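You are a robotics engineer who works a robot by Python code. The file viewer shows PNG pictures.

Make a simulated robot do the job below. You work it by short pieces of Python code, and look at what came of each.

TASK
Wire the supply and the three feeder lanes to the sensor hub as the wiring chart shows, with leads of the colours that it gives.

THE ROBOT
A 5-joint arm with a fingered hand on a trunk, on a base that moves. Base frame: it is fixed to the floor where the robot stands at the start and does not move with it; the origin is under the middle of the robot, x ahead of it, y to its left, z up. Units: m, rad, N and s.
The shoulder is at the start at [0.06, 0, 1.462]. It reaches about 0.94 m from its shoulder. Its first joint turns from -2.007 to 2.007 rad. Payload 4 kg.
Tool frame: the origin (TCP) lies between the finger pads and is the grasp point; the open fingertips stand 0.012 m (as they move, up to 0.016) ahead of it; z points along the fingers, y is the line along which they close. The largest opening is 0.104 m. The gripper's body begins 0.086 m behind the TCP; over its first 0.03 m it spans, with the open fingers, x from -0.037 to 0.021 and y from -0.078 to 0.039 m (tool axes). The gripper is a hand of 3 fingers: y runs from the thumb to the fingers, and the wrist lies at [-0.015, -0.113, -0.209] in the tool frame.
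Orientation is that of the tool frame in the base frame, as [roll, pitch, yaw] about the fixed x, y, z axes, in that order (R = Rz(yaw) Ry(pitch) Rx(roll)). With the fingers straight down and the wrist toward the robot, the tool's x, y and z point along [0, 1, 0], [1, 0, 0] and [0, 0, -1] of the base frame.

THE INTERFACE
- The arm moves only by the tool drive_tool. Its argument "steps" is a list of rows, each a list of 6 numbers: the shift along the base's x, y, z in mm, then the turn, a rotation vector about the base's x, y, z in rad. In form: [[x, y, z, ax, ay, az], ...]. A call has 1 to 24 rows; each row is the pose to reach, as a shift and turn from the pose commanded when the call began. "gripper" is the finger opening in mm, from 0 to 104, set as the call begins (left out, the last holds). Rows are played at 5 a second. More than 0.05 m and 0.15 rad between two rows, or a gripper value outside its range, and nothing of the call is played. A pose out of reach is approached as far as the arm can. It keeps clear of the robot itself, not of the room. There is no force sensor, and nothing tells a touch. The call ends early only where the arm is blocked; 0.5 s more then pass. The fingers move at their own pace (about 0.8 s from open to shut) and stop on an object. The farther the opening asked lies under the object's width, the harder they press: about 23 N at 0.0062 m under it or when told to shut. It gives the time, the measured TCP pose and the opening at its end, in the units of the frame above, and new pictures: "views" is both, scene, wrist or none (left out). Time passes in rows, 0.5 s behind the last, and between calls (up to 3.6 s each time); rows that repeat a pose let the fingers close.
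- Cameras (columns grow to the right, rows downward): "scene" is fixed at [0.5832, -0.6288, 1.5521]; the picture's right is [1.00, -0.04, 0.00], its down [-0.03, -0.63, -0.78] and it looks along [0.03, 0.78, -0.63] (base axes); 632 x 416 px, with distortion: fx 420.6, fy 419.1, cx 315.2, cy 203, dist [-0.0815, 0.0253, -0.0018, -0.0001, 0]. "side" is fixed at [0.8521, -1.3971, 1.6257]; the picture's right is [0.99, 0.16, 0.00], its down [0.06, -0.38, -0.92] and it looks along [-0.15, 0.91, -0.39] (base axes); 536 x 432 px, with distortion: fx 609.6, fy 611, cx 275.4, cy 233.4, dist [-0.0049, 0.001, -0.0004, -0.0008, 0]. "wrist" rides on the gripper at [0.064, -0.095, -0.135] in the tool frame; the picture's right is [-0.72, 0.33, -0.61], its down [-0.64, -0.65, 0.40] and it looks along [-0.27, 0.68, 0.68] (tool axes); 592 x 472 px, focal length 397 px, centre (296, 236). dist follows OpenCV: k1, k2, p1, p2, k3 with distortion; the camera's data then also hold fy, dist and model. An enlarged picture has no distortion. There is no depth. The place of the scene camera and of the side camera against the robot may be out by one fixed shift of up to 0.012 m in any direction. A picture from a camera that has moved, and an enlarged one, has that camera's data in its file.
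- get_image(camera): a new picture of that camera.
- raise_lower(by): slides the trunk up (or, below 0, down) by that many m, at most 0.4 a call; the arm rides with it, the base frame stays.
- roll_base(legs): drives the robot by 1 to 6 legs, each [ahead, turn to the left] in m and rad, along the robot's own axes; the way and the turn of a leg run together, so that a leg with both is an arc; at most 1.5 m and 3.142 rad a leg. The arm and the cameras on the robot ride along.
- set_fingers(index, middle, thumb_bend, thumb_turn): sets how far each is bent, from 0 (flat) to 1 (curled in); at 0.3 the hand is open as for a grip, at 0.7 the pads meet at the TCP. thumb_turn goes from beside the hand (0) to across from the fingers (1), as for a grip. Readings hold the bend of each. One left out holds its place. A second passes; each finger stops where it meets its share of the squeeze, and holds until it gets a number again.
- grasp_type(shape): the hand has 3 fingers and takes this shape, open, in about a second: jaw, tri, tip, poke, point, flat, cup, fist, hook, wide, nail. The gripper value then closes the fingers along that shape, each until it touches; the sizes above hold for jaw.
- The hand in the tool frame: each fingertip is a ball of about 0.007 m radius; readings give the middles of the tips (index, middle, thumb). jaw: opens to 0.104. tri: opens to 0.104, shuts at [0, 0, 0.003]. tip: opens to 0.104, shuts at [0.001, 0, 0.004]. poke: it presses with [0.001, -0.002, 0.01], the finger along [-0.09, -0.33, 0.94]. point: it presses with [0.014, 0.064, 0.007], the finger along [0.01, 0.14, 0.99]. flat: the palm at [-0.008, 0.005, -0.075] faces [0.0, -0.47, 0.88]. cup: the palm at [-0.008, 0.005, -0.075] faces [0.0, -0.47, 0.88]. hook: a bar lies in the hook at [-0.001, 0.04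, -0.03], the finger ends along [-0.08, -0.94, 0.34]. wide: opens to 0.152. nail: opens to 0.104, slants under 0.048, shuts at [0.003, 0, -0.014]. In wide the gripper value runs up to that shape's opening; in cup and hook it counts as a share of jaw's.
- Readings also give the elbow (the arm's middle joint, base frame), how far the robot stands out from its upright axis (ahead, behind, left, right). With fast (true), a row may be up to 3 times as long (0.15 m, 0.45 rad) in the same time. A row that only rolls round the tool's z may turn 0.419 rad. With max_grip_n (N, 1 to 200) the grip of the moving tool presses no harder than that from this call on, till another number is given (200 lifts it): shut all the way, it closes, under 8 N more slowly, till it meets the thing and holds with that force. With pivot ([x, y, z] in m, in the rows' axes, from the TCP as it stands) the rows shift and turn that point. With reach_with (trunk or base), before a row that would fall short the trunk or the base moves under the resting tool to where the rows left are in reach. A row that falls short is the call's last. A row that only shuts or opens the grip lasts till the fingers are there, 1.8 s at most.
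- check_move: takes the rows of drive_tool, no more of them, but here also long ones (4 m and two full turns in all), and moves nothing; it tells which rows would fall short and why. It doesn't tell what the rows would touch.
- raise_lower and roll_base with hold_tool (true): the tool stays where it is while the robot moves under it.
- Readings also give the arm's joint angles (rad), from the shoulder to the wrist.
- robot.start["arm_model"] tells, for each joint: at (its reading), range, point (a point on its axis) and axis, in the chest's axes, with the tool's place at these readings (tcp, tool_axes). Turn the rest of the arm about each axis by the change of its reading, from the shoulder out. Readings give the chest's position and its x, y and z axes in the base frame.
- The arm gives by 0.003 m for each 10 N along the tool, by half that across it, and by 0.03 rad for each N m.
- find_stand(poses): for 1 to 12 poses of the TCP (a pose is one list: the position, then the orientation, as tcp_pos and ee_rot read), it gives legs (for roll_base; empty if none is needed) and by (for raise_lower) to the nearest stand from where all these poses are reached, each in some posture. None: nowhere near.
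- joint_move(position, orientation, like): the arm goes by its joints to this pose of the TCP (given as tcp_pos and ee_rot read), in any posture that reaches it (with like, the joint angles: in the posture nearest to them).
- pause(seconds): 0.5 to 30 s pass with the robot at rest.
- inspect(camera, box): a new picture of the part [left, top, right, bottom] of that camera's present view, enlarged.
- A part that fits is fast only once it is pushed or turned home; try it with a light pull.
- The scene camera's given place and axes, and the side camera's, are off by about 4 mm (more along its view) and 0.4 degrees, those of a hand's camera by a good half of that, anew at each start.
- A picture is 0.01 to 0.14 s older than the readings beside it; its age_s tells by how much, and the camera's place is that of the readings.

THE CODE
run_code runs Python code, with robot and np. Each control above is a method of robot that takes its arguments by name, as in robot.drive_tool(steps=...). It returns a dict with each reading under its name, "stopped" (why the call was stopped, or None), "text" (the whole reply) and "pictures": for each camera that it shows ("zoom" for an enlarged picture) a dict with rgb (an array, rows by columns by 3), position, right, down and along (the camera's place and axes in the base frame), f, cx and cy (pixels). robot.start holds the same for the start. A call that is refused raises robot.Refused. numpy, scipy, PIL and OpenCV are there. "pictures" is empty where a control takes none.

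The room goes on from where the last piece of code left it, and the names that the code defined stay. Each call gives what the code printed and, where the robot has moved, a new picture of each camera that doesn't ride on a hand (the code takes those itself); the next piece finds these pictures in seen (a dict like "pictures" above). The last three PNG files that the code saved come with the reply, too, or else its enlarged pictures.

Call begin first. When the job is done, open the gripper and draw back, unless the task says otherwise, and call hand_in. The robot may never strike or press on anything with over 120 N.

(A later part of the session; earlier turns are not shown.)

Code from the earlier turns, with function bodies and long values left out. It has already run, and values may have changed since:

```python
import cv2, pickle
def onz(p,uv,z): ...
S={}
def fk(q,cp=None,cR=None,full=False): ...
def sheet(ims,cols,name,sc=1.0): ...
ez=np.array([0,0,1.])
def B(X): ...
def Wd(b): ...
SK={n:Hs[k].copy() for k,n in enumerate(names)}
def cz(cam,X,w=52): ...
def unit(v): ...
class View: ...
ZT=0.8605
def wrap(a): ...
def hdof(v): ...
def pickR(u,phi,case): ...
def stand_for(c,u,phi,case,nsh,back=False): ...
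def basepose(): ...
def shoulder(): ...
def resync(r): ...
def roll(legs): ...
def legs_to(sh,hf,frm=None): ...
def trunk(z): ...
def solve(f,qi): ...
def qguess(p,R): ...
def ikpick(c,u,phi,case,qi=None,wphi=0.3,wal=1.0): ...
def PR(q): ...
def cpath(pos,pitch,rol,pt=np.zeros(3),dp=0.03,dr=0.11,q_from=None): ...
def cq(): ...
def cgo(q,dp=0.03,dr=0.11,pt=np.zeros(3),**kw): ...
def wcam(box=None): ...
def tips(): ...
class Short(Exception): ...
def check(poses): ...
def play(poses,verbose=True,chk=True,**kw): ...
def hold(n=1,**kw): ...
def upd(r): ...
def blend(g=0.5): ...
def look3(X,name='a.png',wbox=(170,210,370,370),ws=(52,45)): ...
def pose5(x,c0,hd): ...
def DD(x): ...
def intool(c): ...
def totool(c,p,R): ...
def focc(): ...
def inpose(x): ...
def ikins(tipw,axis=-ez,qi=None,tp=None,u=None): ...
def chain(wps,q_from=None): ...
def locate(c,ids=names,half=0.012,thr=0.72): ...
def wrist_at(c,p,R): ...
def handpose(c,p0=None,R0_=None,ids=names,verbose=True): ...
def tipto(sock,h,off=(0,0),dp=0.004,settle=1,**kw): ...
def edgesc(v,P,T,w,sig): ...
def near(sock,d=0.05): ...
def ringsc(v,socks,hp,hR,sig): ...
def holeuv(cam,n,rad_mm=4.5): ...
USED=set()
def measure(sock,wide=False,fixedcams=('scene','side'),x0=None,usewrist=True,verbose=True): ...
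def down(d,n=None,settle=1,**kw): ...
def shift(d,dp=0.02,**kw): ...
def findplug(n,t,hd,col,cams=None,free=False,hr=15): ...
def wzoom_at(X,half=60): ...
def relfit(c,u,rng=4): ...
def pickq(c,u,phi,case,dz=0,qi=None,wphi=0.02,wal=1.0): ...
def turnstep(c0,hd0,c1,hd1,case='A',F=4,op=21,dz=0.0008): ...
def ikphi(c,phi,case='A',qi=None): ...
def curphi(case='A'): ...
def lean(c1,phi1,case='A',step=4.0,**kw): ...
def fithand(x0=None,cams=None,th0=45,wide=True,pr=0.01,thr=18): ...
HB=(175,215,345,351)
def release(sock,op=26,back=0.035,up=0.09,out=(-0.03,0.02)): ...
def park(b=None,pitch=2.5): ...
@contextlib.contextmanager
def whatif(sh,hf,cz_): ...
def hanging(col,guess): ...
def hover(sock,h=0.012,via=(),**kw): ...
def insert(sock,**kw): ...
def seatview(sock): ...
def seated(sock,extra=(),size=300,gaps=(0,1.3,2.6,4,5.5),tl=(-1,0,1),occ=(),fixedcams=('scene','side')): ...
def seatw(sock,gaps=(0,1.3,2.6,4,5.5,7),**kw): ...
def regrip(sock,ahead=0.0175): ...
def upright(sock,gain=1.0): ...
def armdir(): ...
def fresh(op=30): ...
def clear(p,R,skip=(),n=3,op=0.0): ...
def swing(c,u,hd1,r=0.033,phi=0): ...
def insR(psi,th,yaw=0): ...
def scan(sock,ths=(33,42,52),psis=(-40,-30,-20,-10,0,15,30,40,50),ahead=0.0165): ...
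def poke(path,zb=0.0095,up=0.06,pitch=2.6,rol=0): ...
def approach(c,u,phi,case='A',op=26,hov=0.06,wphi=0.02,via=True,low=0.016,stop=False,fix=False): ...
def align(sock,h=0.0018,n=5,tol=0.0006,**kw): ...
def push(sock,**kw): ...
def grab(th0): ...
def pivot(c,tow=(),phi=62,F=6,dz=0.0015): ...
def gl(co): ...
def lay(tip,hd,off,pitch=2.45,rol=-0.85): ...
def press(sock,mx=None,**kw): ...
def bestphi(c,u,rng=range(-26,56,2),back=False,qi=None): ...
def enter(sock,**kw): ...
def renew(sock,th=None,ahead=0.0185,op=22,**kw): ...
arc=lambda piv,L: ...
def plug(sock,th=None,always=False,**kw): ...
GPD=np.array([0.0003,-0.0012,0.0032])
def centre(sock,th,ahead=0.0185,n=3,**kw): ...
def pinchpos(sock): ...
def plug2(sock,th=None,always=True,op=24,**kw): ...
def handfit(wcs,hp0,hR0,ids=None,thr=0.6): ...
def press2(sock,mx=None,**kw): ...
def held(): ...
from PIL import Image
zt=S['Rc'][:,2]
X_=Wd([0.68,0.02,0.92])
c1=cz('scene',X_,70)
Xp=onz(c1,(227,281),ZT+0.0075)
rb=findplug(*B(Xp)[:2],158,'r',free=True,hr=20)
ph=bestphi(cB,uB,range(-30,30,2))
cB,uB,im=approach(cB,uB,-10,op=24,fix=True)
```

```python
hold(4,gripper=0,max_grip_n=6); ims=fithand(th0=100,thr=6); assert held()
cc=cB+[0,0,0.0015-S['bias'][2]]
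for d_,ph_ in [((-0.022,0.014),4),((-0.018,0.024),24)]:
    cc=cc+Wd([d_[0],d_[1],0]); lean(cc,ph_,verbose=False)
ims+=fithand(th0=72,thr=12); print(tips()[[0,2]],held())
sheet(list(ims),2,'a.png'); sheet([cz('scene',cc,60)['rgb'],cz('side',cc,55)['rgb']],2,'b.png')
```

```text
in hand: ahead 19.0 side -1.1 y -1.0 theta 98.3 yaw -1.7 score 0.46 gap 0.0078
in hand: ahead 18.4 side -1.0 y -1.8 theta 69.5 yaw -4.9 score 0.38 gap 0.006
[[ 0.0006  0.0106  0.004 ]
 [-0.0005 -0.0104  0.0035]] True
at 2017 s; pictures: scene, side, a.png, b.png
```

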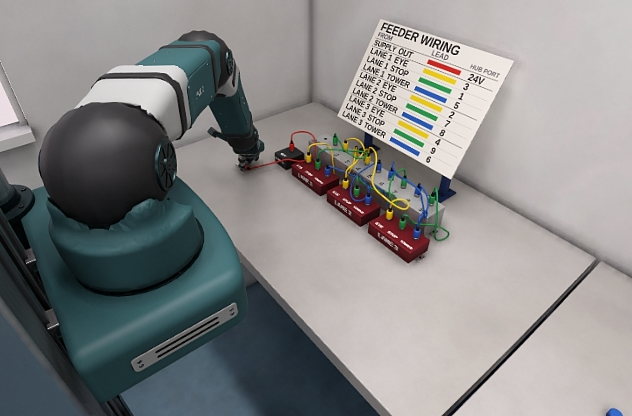

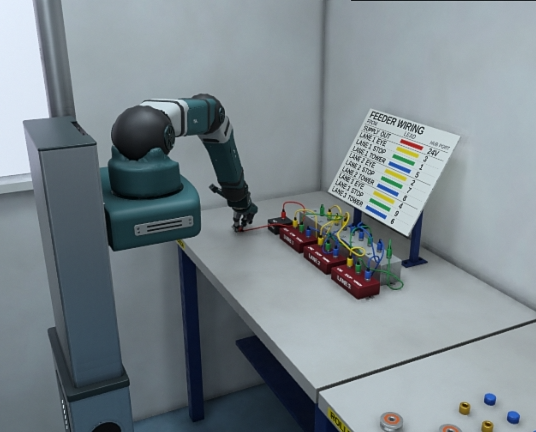

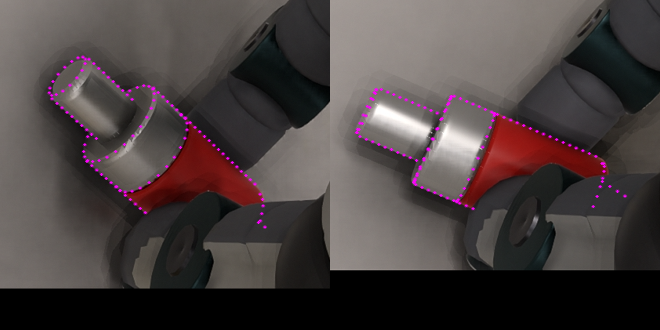

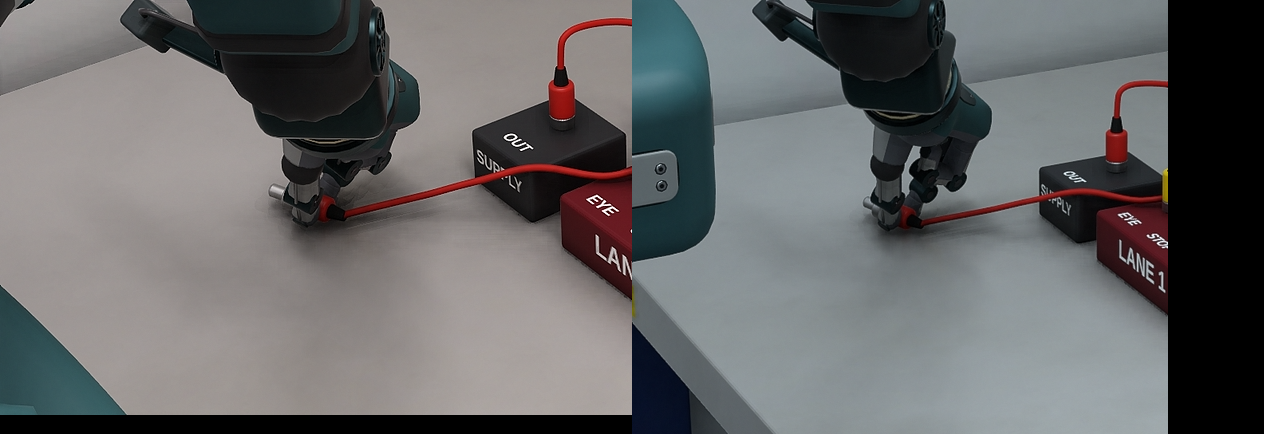

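```python
for d_,ph_ in [((-0.004,0.012),42),((0.0,0.008),56)]:
    cc=cc+Wd([d_[0],d_[1],0]); lean(cc,ph_,verbose=False)
ims=fithand(th0=38,thr=12); print(tips()[[0,2]],held())
hold(3,gripper=0,max_grip_n=30); ims+=fithand(S['hx'],thr=9); print(tips()[[0,2]],held())
sheet(list(ims),2,'a.png'); sheet([cz('scene',Wd([0.68,0.03,0.92]),85)['rgb'],cz('side',Wd([0.68,0.03,0.92]),75)['rgb']],2,'b.png')
```

```text
in hand: ahead 17.9 side -0.0 y -1.4 theta 45.1 yaw -2.7 score 0.38 gap 0.0037
[[ 0.0011  0.009   0.0035]
 [ 0.0011 -0.0092  0.0031]] True
in hand: ahead 17.8 side 1.4 y -1.3 theta 43.9 yaw -3.5 score 0.38 gap 0.0026
[[ 0.0007  0.0076  0.0041]
 [-0.0004 -0.0091  0.0031]] True
at 2021 s; pictures: scene, side, a.png, b.png
```

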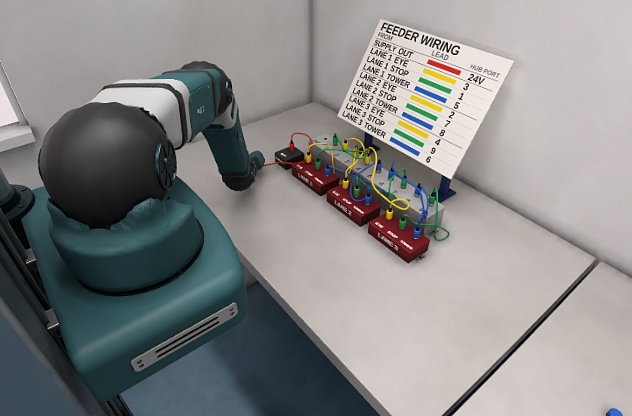

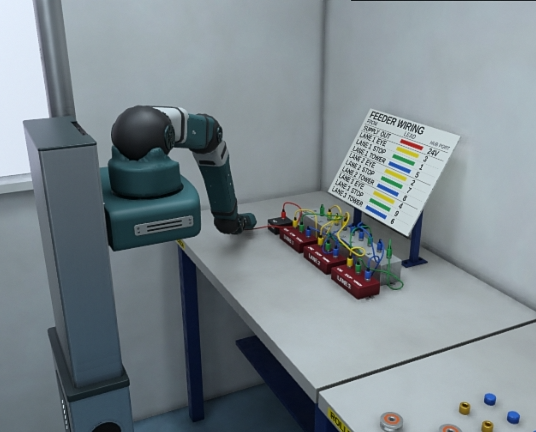

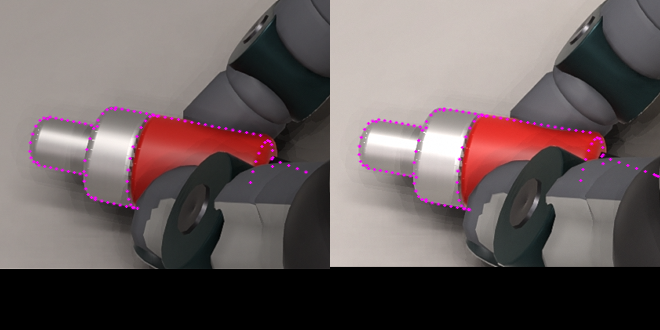

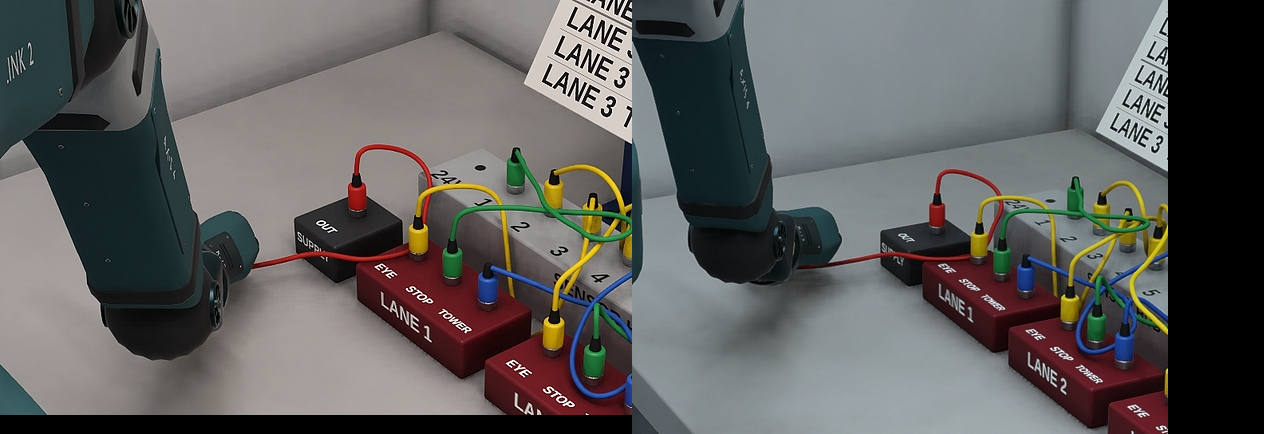

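```python
shift([0,0,0.03],dp=0.01); print(held())
play(chain([((0.60,0.08,1.0),2.1,0.6,0.015),((0.65,0.04,1.09),2.1,0.0,0.015)]))
X_=Wd([0.73,0.01,1.0])
ims=[cz('scene',X_,95)['rgb'],cz('side',X_,85)['rgb']]
print(held(),tips()[[0,2]])
play(chain([((0.70,0.0,1.13),2.2,-0.7,0.015)]))
ims+=[cz('scene',X_,95)['rgb'],cz('side',X_,85)['rgb']]
print(held(),tips()[[0,2]])
sheet(ims,2,'a.png')
```

```text
t 2021.8 pB [0.5813 0.106  0.9002] err mm [0.8 0.8 0.2] rot [-0.001 -0.002 -0.001] q [-0.89   1.581  1.122 -0.67   1.185] gap 0.0026 cz 1.3521
True
t 2025.3 pB [0.6498 0.0404 1.0896] err mm [-0.2  0.4 -0.4] rot [-0.003  0.004 -0.007] q [-0.791  0.995  1.522 -0.415  0.005] gap 0.0019 cz 1.3512
True [[ 0.0007  0.0076  0.0041]
 [ 0.0017 -0.0096  0.003 ]]
t 2027.1 pB [0.6985 0.0008 1.1308] err mm [-1.5  0.8  0.8] rot [ 0.    -0.     0.001] q [-0.742  0.925  1.442 -0.164 -0.702] gap 0.0019 cz 1.3512
True [[ 0.0007  0.0076  0.0041]
 [ 0.0004 -0.0095  0.0027]]
at 2027 s; pictures: scene, side, a.png
```

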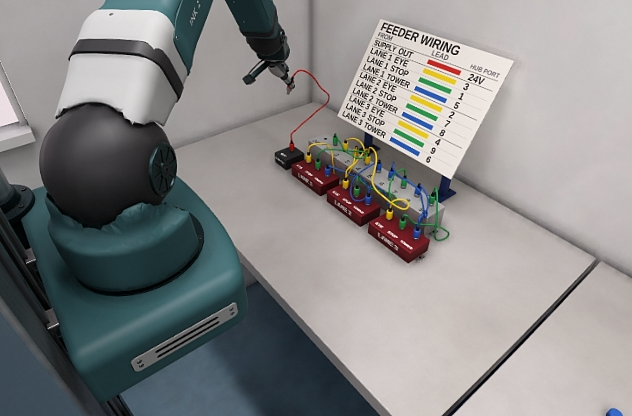

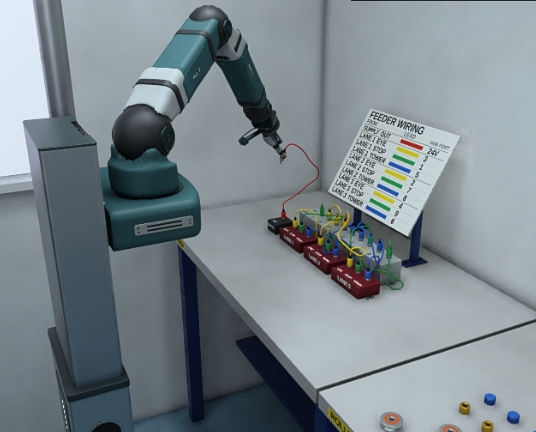

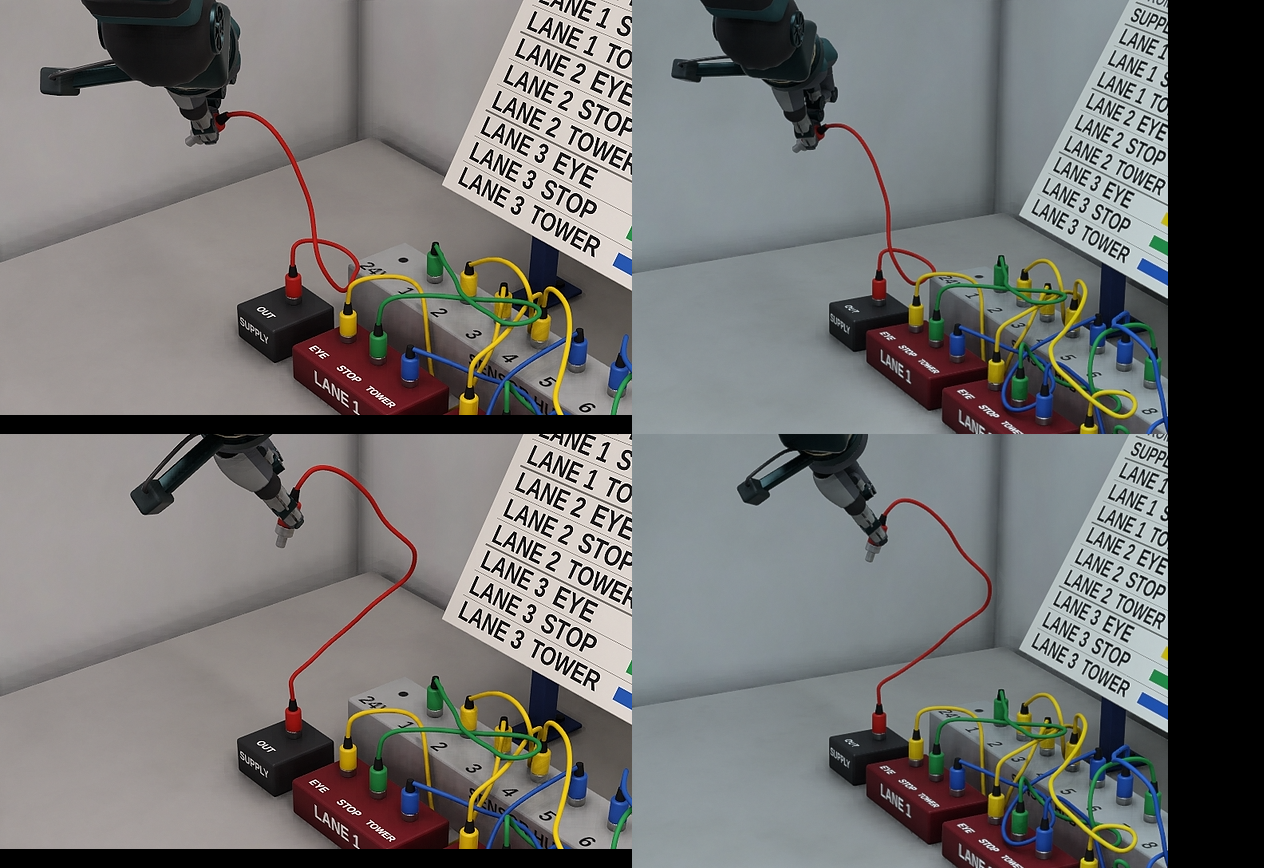

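```python
play(chain([((0.71,0.06,1.10),2.24,-1.02,0.015),((0.72,0.07,1.03),2.24,-1.02,0.012)]))
X_=Wd([0.77,0.02,0.97])
ims=[cz('scene',X_,80)['rgb'],cz('side',X_,70)['rgb']]
print(held(),tips()[[0,2]])
play(chain([((0.78,0.02,1.005),2.24,-1.02,0.012)]))
ims+=[cz('scene',X_,80)['rgb'],cz('side',X_,70)['rgb']]
print(held(),tips()[[0,2]])
sheet(ims,2,'a.png'); Image.fromarray(wcam()['rgb']).save('b.png')
```

```text
t 2029.7 pB [0.7198 0.07   1.0315] err mm [-0.2 -0.   1.5] rot [0.001 0.001 0.001] q [-0.801  1.316  0.955 -0.031 -1.018] gap 0.0019 cz 1.3512
True [[ 0.0007  0.0076  0.0041]
 [ 0.0004 -0.0095  0.0027]]
t 2031.6 pB [0.7795 0.0193 1.0054] err mm [-0.5 -0.7  0.4] rot [ 0.006  0.002 -0.004] q [-0.705  1.426  0.803  0.005 -1.014] gap 0.002 cz 1.3512
True [[ 0.0007  0.0076  0.0041]
 [-0.0006 -0.0083  0.003 ]]
at 2032 s; pictures: scene, side, a.png, b.png
```

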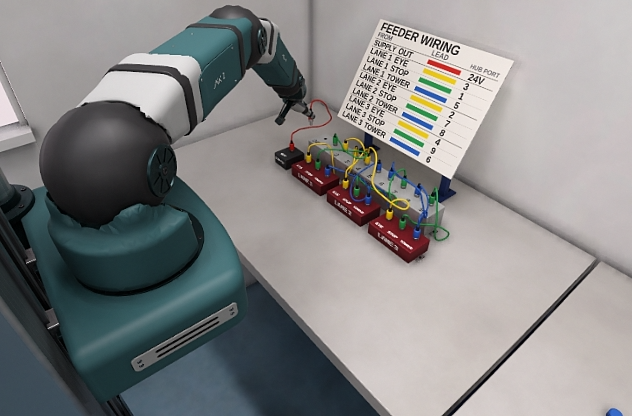

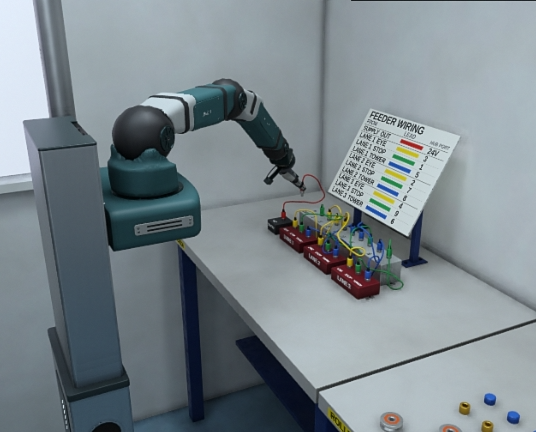

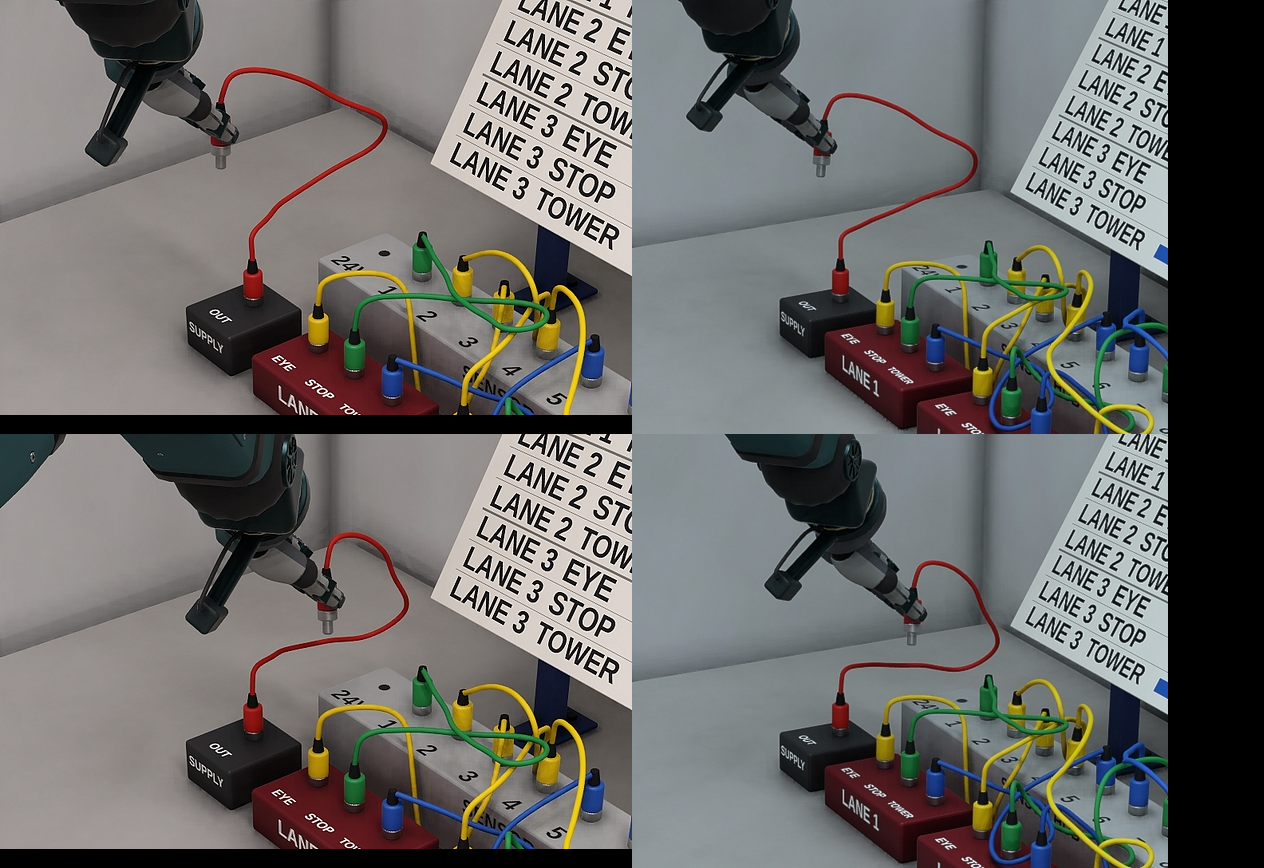

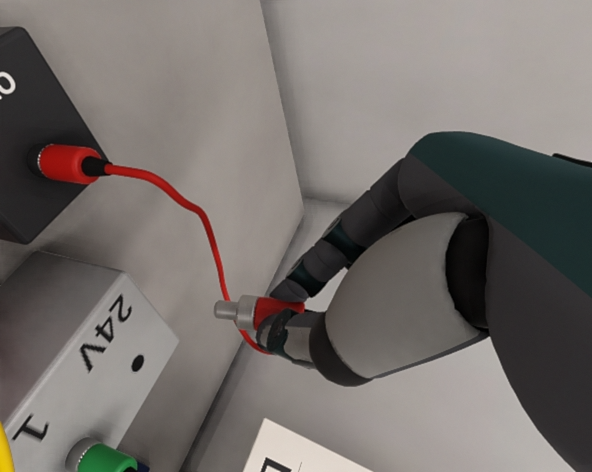

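```python
trunk(S['cp'][2]-0.025)
S['bias']=Wd([0.001,0.0025,0.001])
ims=fithand(S['hx'],thr=9)
q_=ikins(SK['24V']+[0,0,0.018]-S['bias']); print(q_,clear(*fk(q_))); cgo(q_,pt=S['tip'],dp=0.01,verbose=False); blend()
q_=ikins(SK['24V']+[0,0,0.010]-S['bias']); cgo(q_,pt=S['tip'],dp=0.005,verbose=False); blend(0.3); hold(1)
im=measure('24V',wide=True)
print(held(),tips()[[0,2]])
sheet(im,3,'a.png'); sheet([cz('scene',X_,70)['rgb'],wcam()['rgb']],2,'b.png')
```

```text
in hand: ahead 17.6 side 1.6 y -1.2 theta 46.5 yaw -5.3 score 0.39 gap 0.0026
[-0.6515  1.459   0.8335 -0.2075 -0.9791] [(22, 'ttip', '1'), (39, 'ttip', 'hub'), (46, 'itip', 'chart')]
 holes 2 [('24V', 0.93, 0.06), ('24V', 0.93, 0.06)] sd [1.25 0.56 0.63]
ahead 17.8 side 1.0 y -1.2 th 48.0 yaw -5.0 scores [0.35 0.29 0.37] hand-cmd [1.  1.9 1.2] | TIP [-0.05 -0.52  9.67] tilt [-1.4  0.3] gap 0.0026
True [[ 0.0007  0.0076  0.0041]
 [-0.0002 -0.0083  0.0035]]
at 2035 s; pictures: scene, side, a.png, b.png
```

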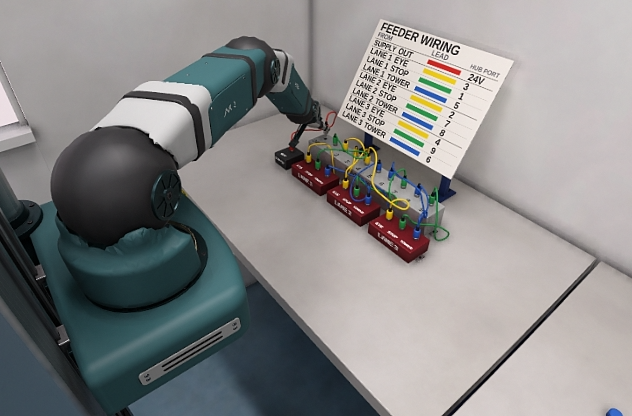

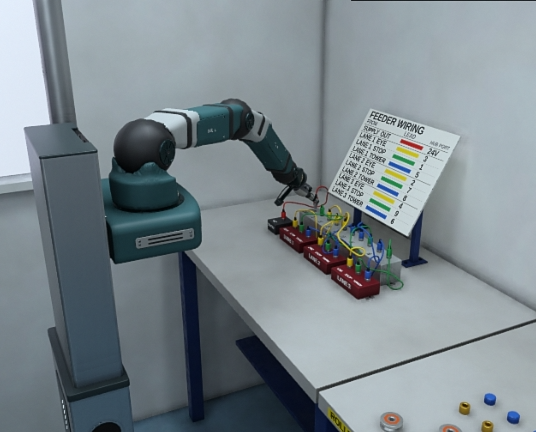

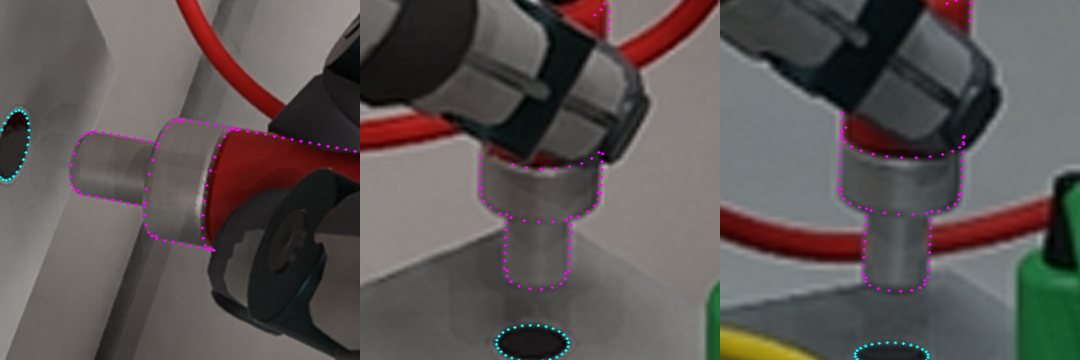

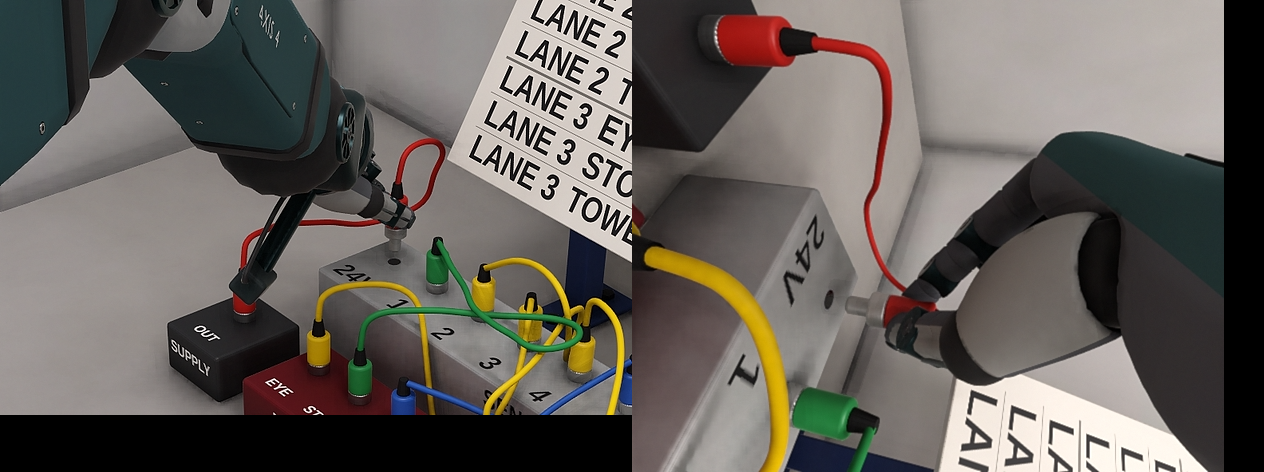

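```python
ok,im=align('24V',n=4,tol=0.0007); print(ok)
if ok:
    ok,im2=enter('24V'); im+=im2
print(ok,S['q'],tips()[[0,2]])
sheet(im,3,'a.png')
```

```text
holes 2 [('24V', 0.83, 0.08), ('24V', 0.8, 0.08)] sd [1.28 0.57 0.56]
ahead 18.0 side 0.5 y -0.9 th 48.9 yaw -5.7 scores [0.32 0.23 0.32] hand-cmd [0.5 3.  1.7] | TIP [-0.55  0.97  2.17] tilt [-1.3 -0.5] gap 0.0026
 holes 2 [('24V', 0.84, 0.09), ('24V', 0.79, 0.09)] sd [1.29 0.59 0.53]
ahead 17.7 side 0.2 y -0.8 th 48.4 yaw -7.2 scores [0.31 0.2  0.34] hand-cmd [0.8 2.9 2.1] | TIP [ 0.5  -0.64  2.57] tilt [ 0.5 -1.6] gap 0.0026
 holes 2 [('24V', 0.77, 0.14), ('24V', 0.79, 0.13)] sd [1.3  0.58 0.51]
ahead 17.7 side 1.0 y -0.9 th 48.5 yaw -7.5 scores [0.32 0.2  0.32] hand-cmd [0.3 3.  1.4] | TIP [-0.89 -0.08  1.4 ] tilt [-0.3 -0.2] gap 0.0026
True
24V collar gap mm 9.26 tilt -1.9 -2.7 off -0.1 0.1 score 0.24
 holes 0 hand-cmd [1.2 3.7 3.1] tips [[0.7, 7.6, 4.1], [-0.2, -9.7, 3.2]]
24V collar gap mm 5.68 tilt 0.6 -3.5 off -0.3 0.1 score 0.21
 holes 0 hand-cmd [-1.   5.2  4.3] tips [[0.7, 7.6, 4.1], [-0.3, -7.2, 1.7]]
True [-0.651  1.525  0.808 -0.297 -0.977] [[ 0.0007  0.0076  0.0041]
 [-0.0003 -0.0072  0.0017]]
at 2044 s; pictures: scene, side, a.png
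```

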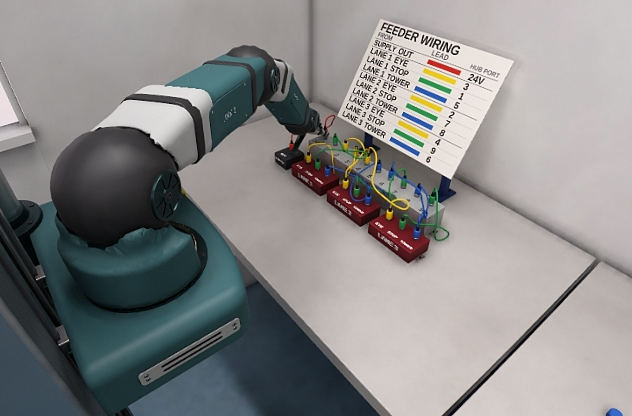

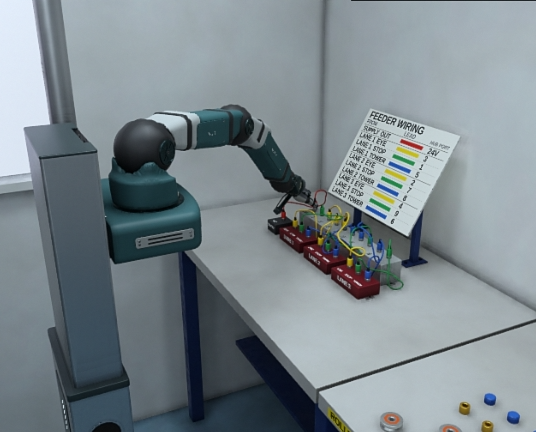

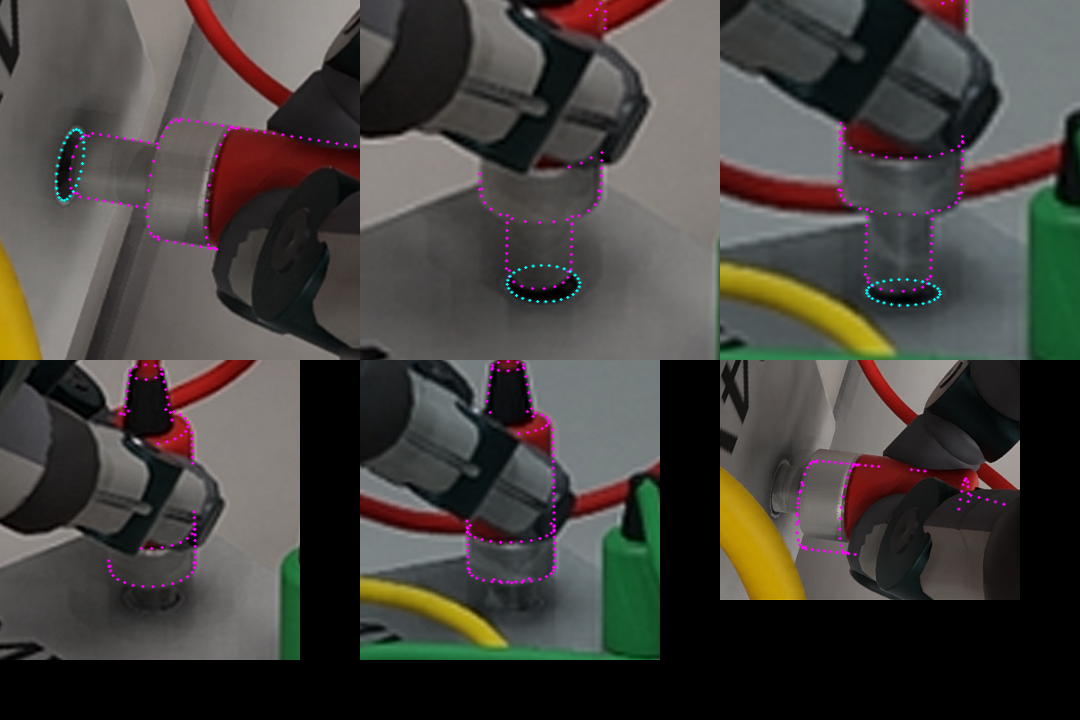

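```python
shift(0.001*ez,dp=0.002,verbose=False); hold(2,gripper=24); hold(1)
S['bias']=Wd([0.0005,0.003,0.0015])
def cerr(sock,th=45):
    im=seated(sock,gaps=(4,5.5,7,8.5),tl=(-1.2,0,1.2),occ=[(S['pc']+S['bias']+S['Rc']@a,r) for a,r in focc()])
    im+=fithand(np.r_[18,0,-1.2,th/3,0],thr=5)
    e1=S['sF']-S['su']*0.019-(S['pc']+S['bias']+S['Rc']@GPD); e2=S['Rc']@(S['F']-S['u']*0.019-GPD)
    v=unit(S['Rc']@(GPD-np.array([0.064,-0.095,-0.135])))
    e=e2+0.6*v*((e1-e2)@v)
    print(' by cmd',np.round(B(e1)*1000,1),'by wrist',np.round(B(e2)*1000,1),'use',np.round(B(e)*1000,1)); return e,im
e_,im=cerr('24V',48)
print(clear(S['p'],S['R'],op=0.012))
sheet(im,3,'a.png')
```

```text
24V collar gap mm 5.67 tilt -0.3 -2.7 off -0.0 0.0 score 0.20
in hand: ahead 15.4 side 0.1 y -0.5 theta 41.4 yaw -3.0 score 0.50 gap 0.0266
 by cmd [1.9 2.4 2.5] by wrist [-0.3  0.7  3.2] use [1.2 1.4 2.9]
[(5, 'ttip', '1'), (12, 'ttip', 'hub'), (45, 'tip_', '2')]
at 2046 s; pictures: scene, side, a.png
```

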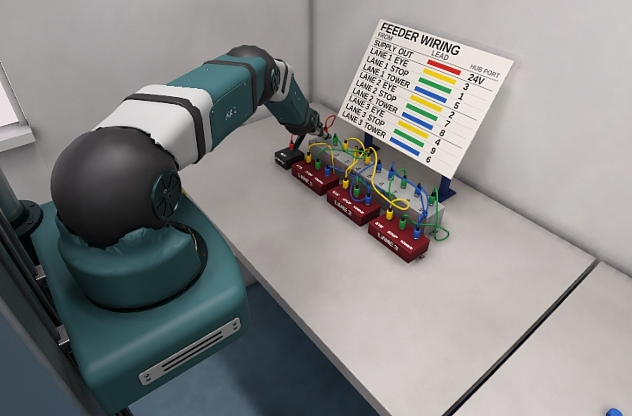

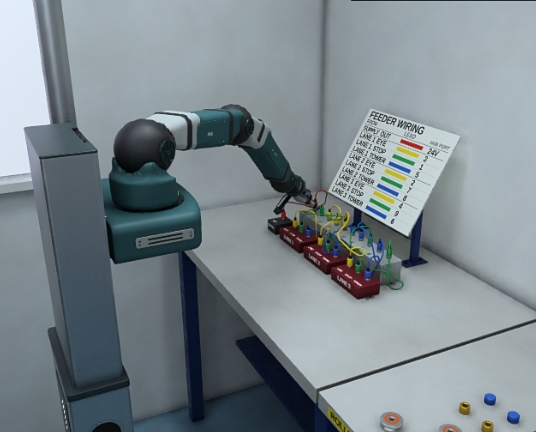

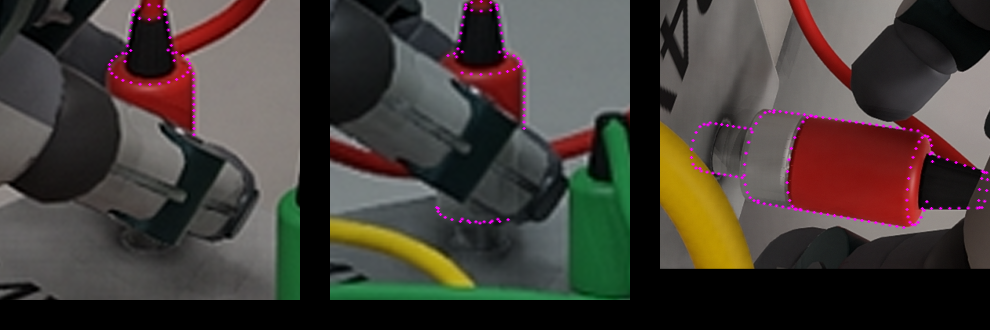

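```python
th_=np.radians(45); ut=np.array([np.sin(th_),0,np.cos(th_)])
q_=ikins(S['pc']+S['Rc']@GPD+e_,axis=-ez,qi=cq(),tp=GPD,u=ut); cgo(q_,dp=0.003,dr=0.05,pt=GPD,verbose=False); hold(1)
e_,im=cerr('24V',45); print(S['q'])
sheet(im,3,'a.png')
```

```text
24V collar gap mm 5.19 tilt -1.0 -3.1 off 0.0 0.1 score 0.15
in hand: ahead 18.8 side 0.8 y -1.1 theta 39.6 yaw 2.8 score 0.57 gap 0.0266
 by cmd [ 1.1  1.3 -0.9] by wrist [-0.8  0.4 -0.4] use [ 0.3  0.9 -0.7]
[-0.653  1.534  0.698 -0.063 -1.026]
at 2047 s; pictures: scene, side, a.png
```

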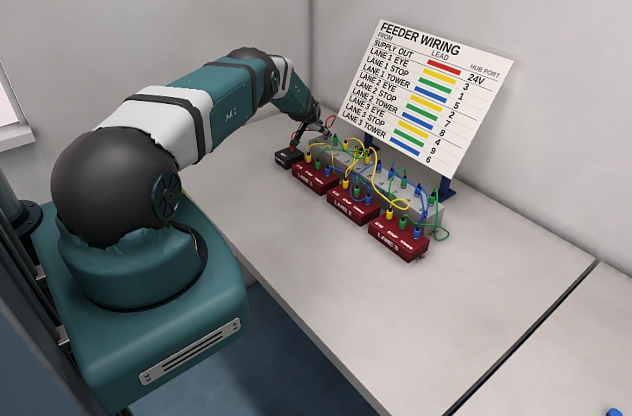

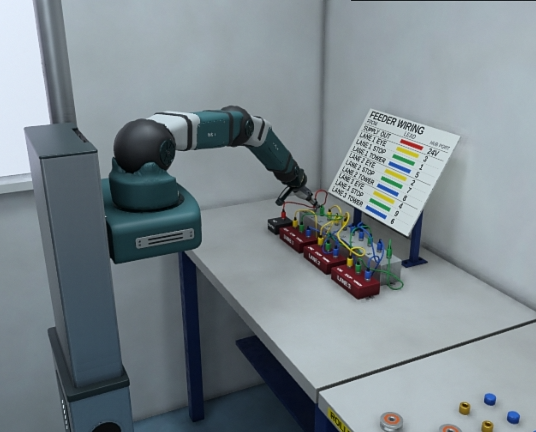

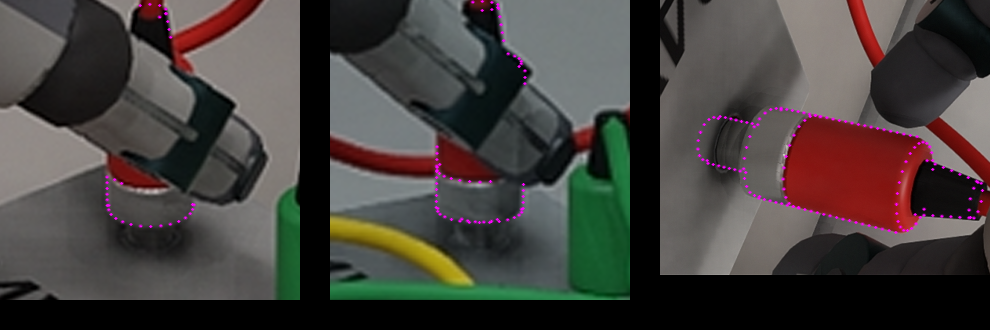

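```python
shift(Wd([0.0001,0.0006,0]),dp=0.002,verbose=False)
hold(3,gripper=0,max_grip_n=30); S['bias']=Wd([0.0012,0.003,0.001]); im=seatw('24V',gaps=(4,5.5,7,8.5)); print(held())
g1,g2,ims=pinchpos('24V')
sheet(im+ims,4,'a.png')
```

```text
24V collar gap mm 5.43 tilt -0.5 -3.0 off -0.3 0.3 score 0.20
 holes 0 hand-cmd [1.4 4.3 3.2] tips [[1.5, 10.0, 4.6], [-0.7, -13.2, 1.7]]
True
in hand: ahead 18.9 side 1.5 y -1.0 theta 41.6 yaw -0.5 score 0.37 gap 0.0086
  pinch-socket by holes [ 0.3  1.9 26.7] by plug [ 1.7  2.5 24.4] sep 23.2
at 2050 s; pictures: scene, side, a.png
```

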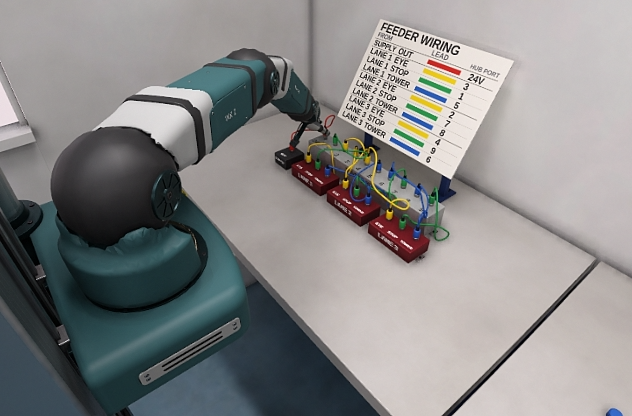

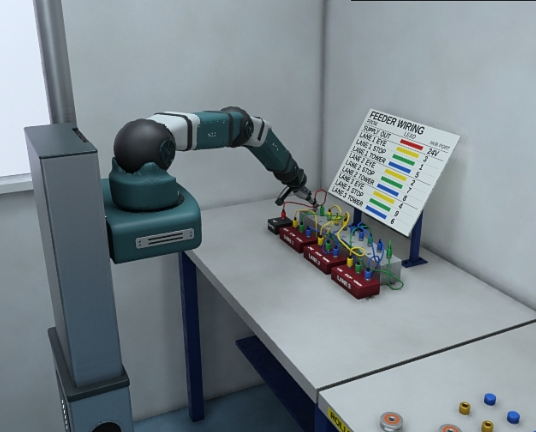

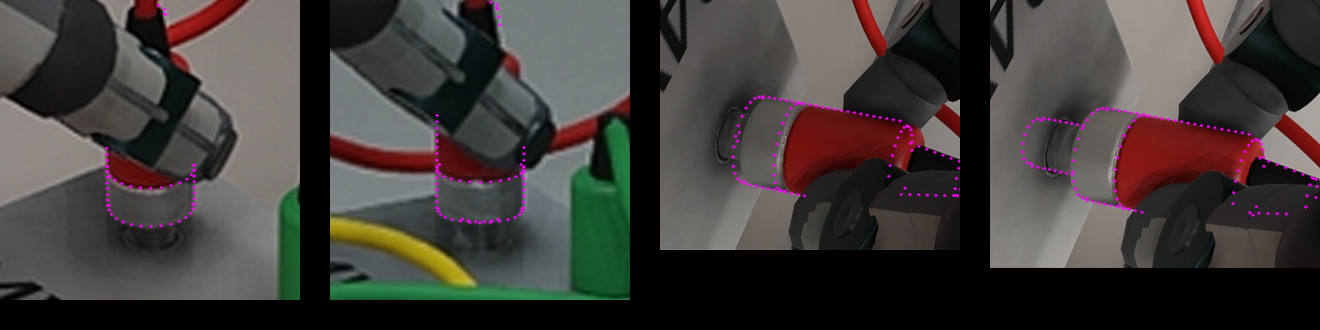

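```python
S['hp']=S['hp']+Wd([0.0003,0,-0.0017])
ok,im=press2('24V'); print(ok,S['q'])
sheet(im,3,'a.png'); sheet([wcam(HB)['rgb'],cz('scene',SK['24V']+[0,0,0.02],22)['rgb']],2,'b.png')
```

```text
in hand: ahead 18.9 side 1.5 y -1.0 theta 41.3 yaw -0.3 score 0.36 gap 0.0086
  pinch-socket by holes [ 0.6  1.9 25. ] by plug [ 1.7  2.5 24.4] sep 23.2
24V collar gap mm 4.81 tilt 2.5 -0.7 off -0.3 0.4 score 0.21
 holes 0 hand-cmd [1.9 5.8 0.8] tips [[1.5, 10.0, 4.6], [-0.7, -13.2, 1.7]]
in hand: ahead 18.6 side 1.4 y -0.8 theta 38.4 yaw 2.9 score 0.36 gap 0.0087
  pinch-socket by holes [-0.7  1.1 23.3] by plug [ 0.2  1.5 23.5] sep 23.2
24V collar gap mm 4.54 tilt 6.7 2.8 off 0.2 -0.3 score 0.17
 holes 0 hand-cmd [2.7 5.3 3.8] tips [[1.5, 10.0, 4.6], [-0.3, -12.4, 2.0]]
in hand: ahead 17.4 side 1.6 y -1.2 theta 38.8 yaw 2.7 score 0.36 gap 0.0088
  pinch-socket by holes [-0.  -0.3 21.7] by plug [-0.6 -0.5 22.1] sep 22.4
24V collar gap mm 4.06 tilt 3.1 -1.0 off -0.3 0.2 score 0.22
 holes 0 hand-cmd [2.5 6.4 7.7] tips [[1.5, 10.0, 4.6], [-0.9, -12.5, 1.5]]
in hand: ahead 17.5 side 1.3 y -0.7 theta 39.9 yaw 1.4 score 0.35 gap 0.0089
  pinch-socket by holes [-0.3  0.9 21.3] by plug [-0.   1.1 21.6] sep 22.5
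24V collar gap mm 0.01 tilt 3.5 0.5 off -0.3 -0.0 score 0.20
 holes 0 hand-cmd [2.4 6.3 7.9] tips [[0.6, 11.5, 3.4], [-0.9, -12.5, 1.5]]
lag 9.0 total 14.5
True [-0.653  1.548  0.691 -0.072 -1.026]
at 2055 s; pictures: scene, side, a.png, b.png
```

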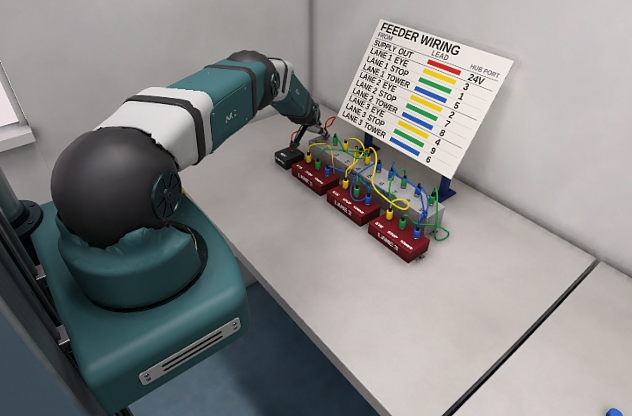

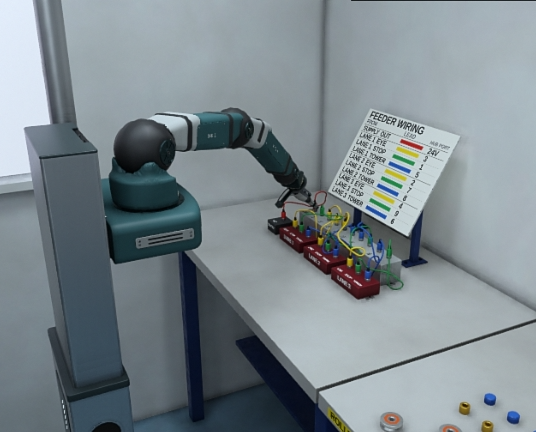

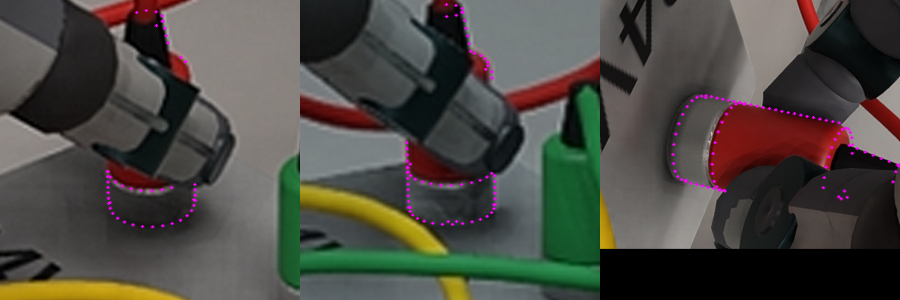

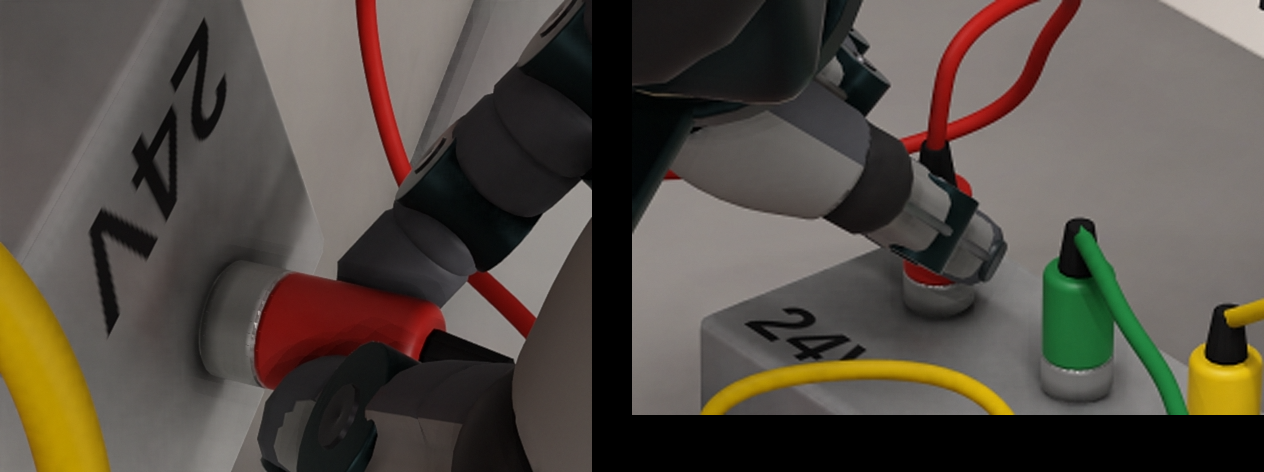

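```python
hold(2,gripper=22); USED.add('24V'); zt=S['Rc'][:,2]
shift(-0.035*zt+[0,0,.006],dp=0.012,verbose=False); hold(1)
S['bias']=Wd([0.0005,0.002,0.001]); im=seatw('24V'); w1=wcam()['rgb']
shift(Wd([-0.05,-0.03,0.11]),dp=0.025)
park([0.50,-0.12,1.17])
sheet(im+[w1],4,'a.png',0.8)
X_=Wd([0.77,-0.19,0.95])
Image.fromarray(cv2.resize(cz('scene',X_,105)['rgb'],None,fx=2,fy=2,interpolation=cv2.INTER_CUBIC)).save('b.png')
Image.fromarray(cv2.resize(cz('side',X_,80)['rgb'],None,fx=2,fy=2,interpolation=cv2.INTER_CUBIC)).save('c.png')
```

```text
24V collar gap mm 0.83 tilt 5.0 3.4 off -0.2 -0.4 score 0.43
 holes 0 hand-cmd [0.1 2.5 0.8] tips [[0.0, 18.2, 4.2], [0.6, -18.9, 2.6]]
t 2059.6 pB [ 0.7392 -0.0356  1.0878] err mm [0.4 0.4 1.9] rot [-0.     0.    -0.002] q [-0.684  0.976  1.433 -0.237 -1.028] gap 0.0233 cz 1.3253
at 2062 s; pictures: scene, side, a.png, b.png, c.png
```

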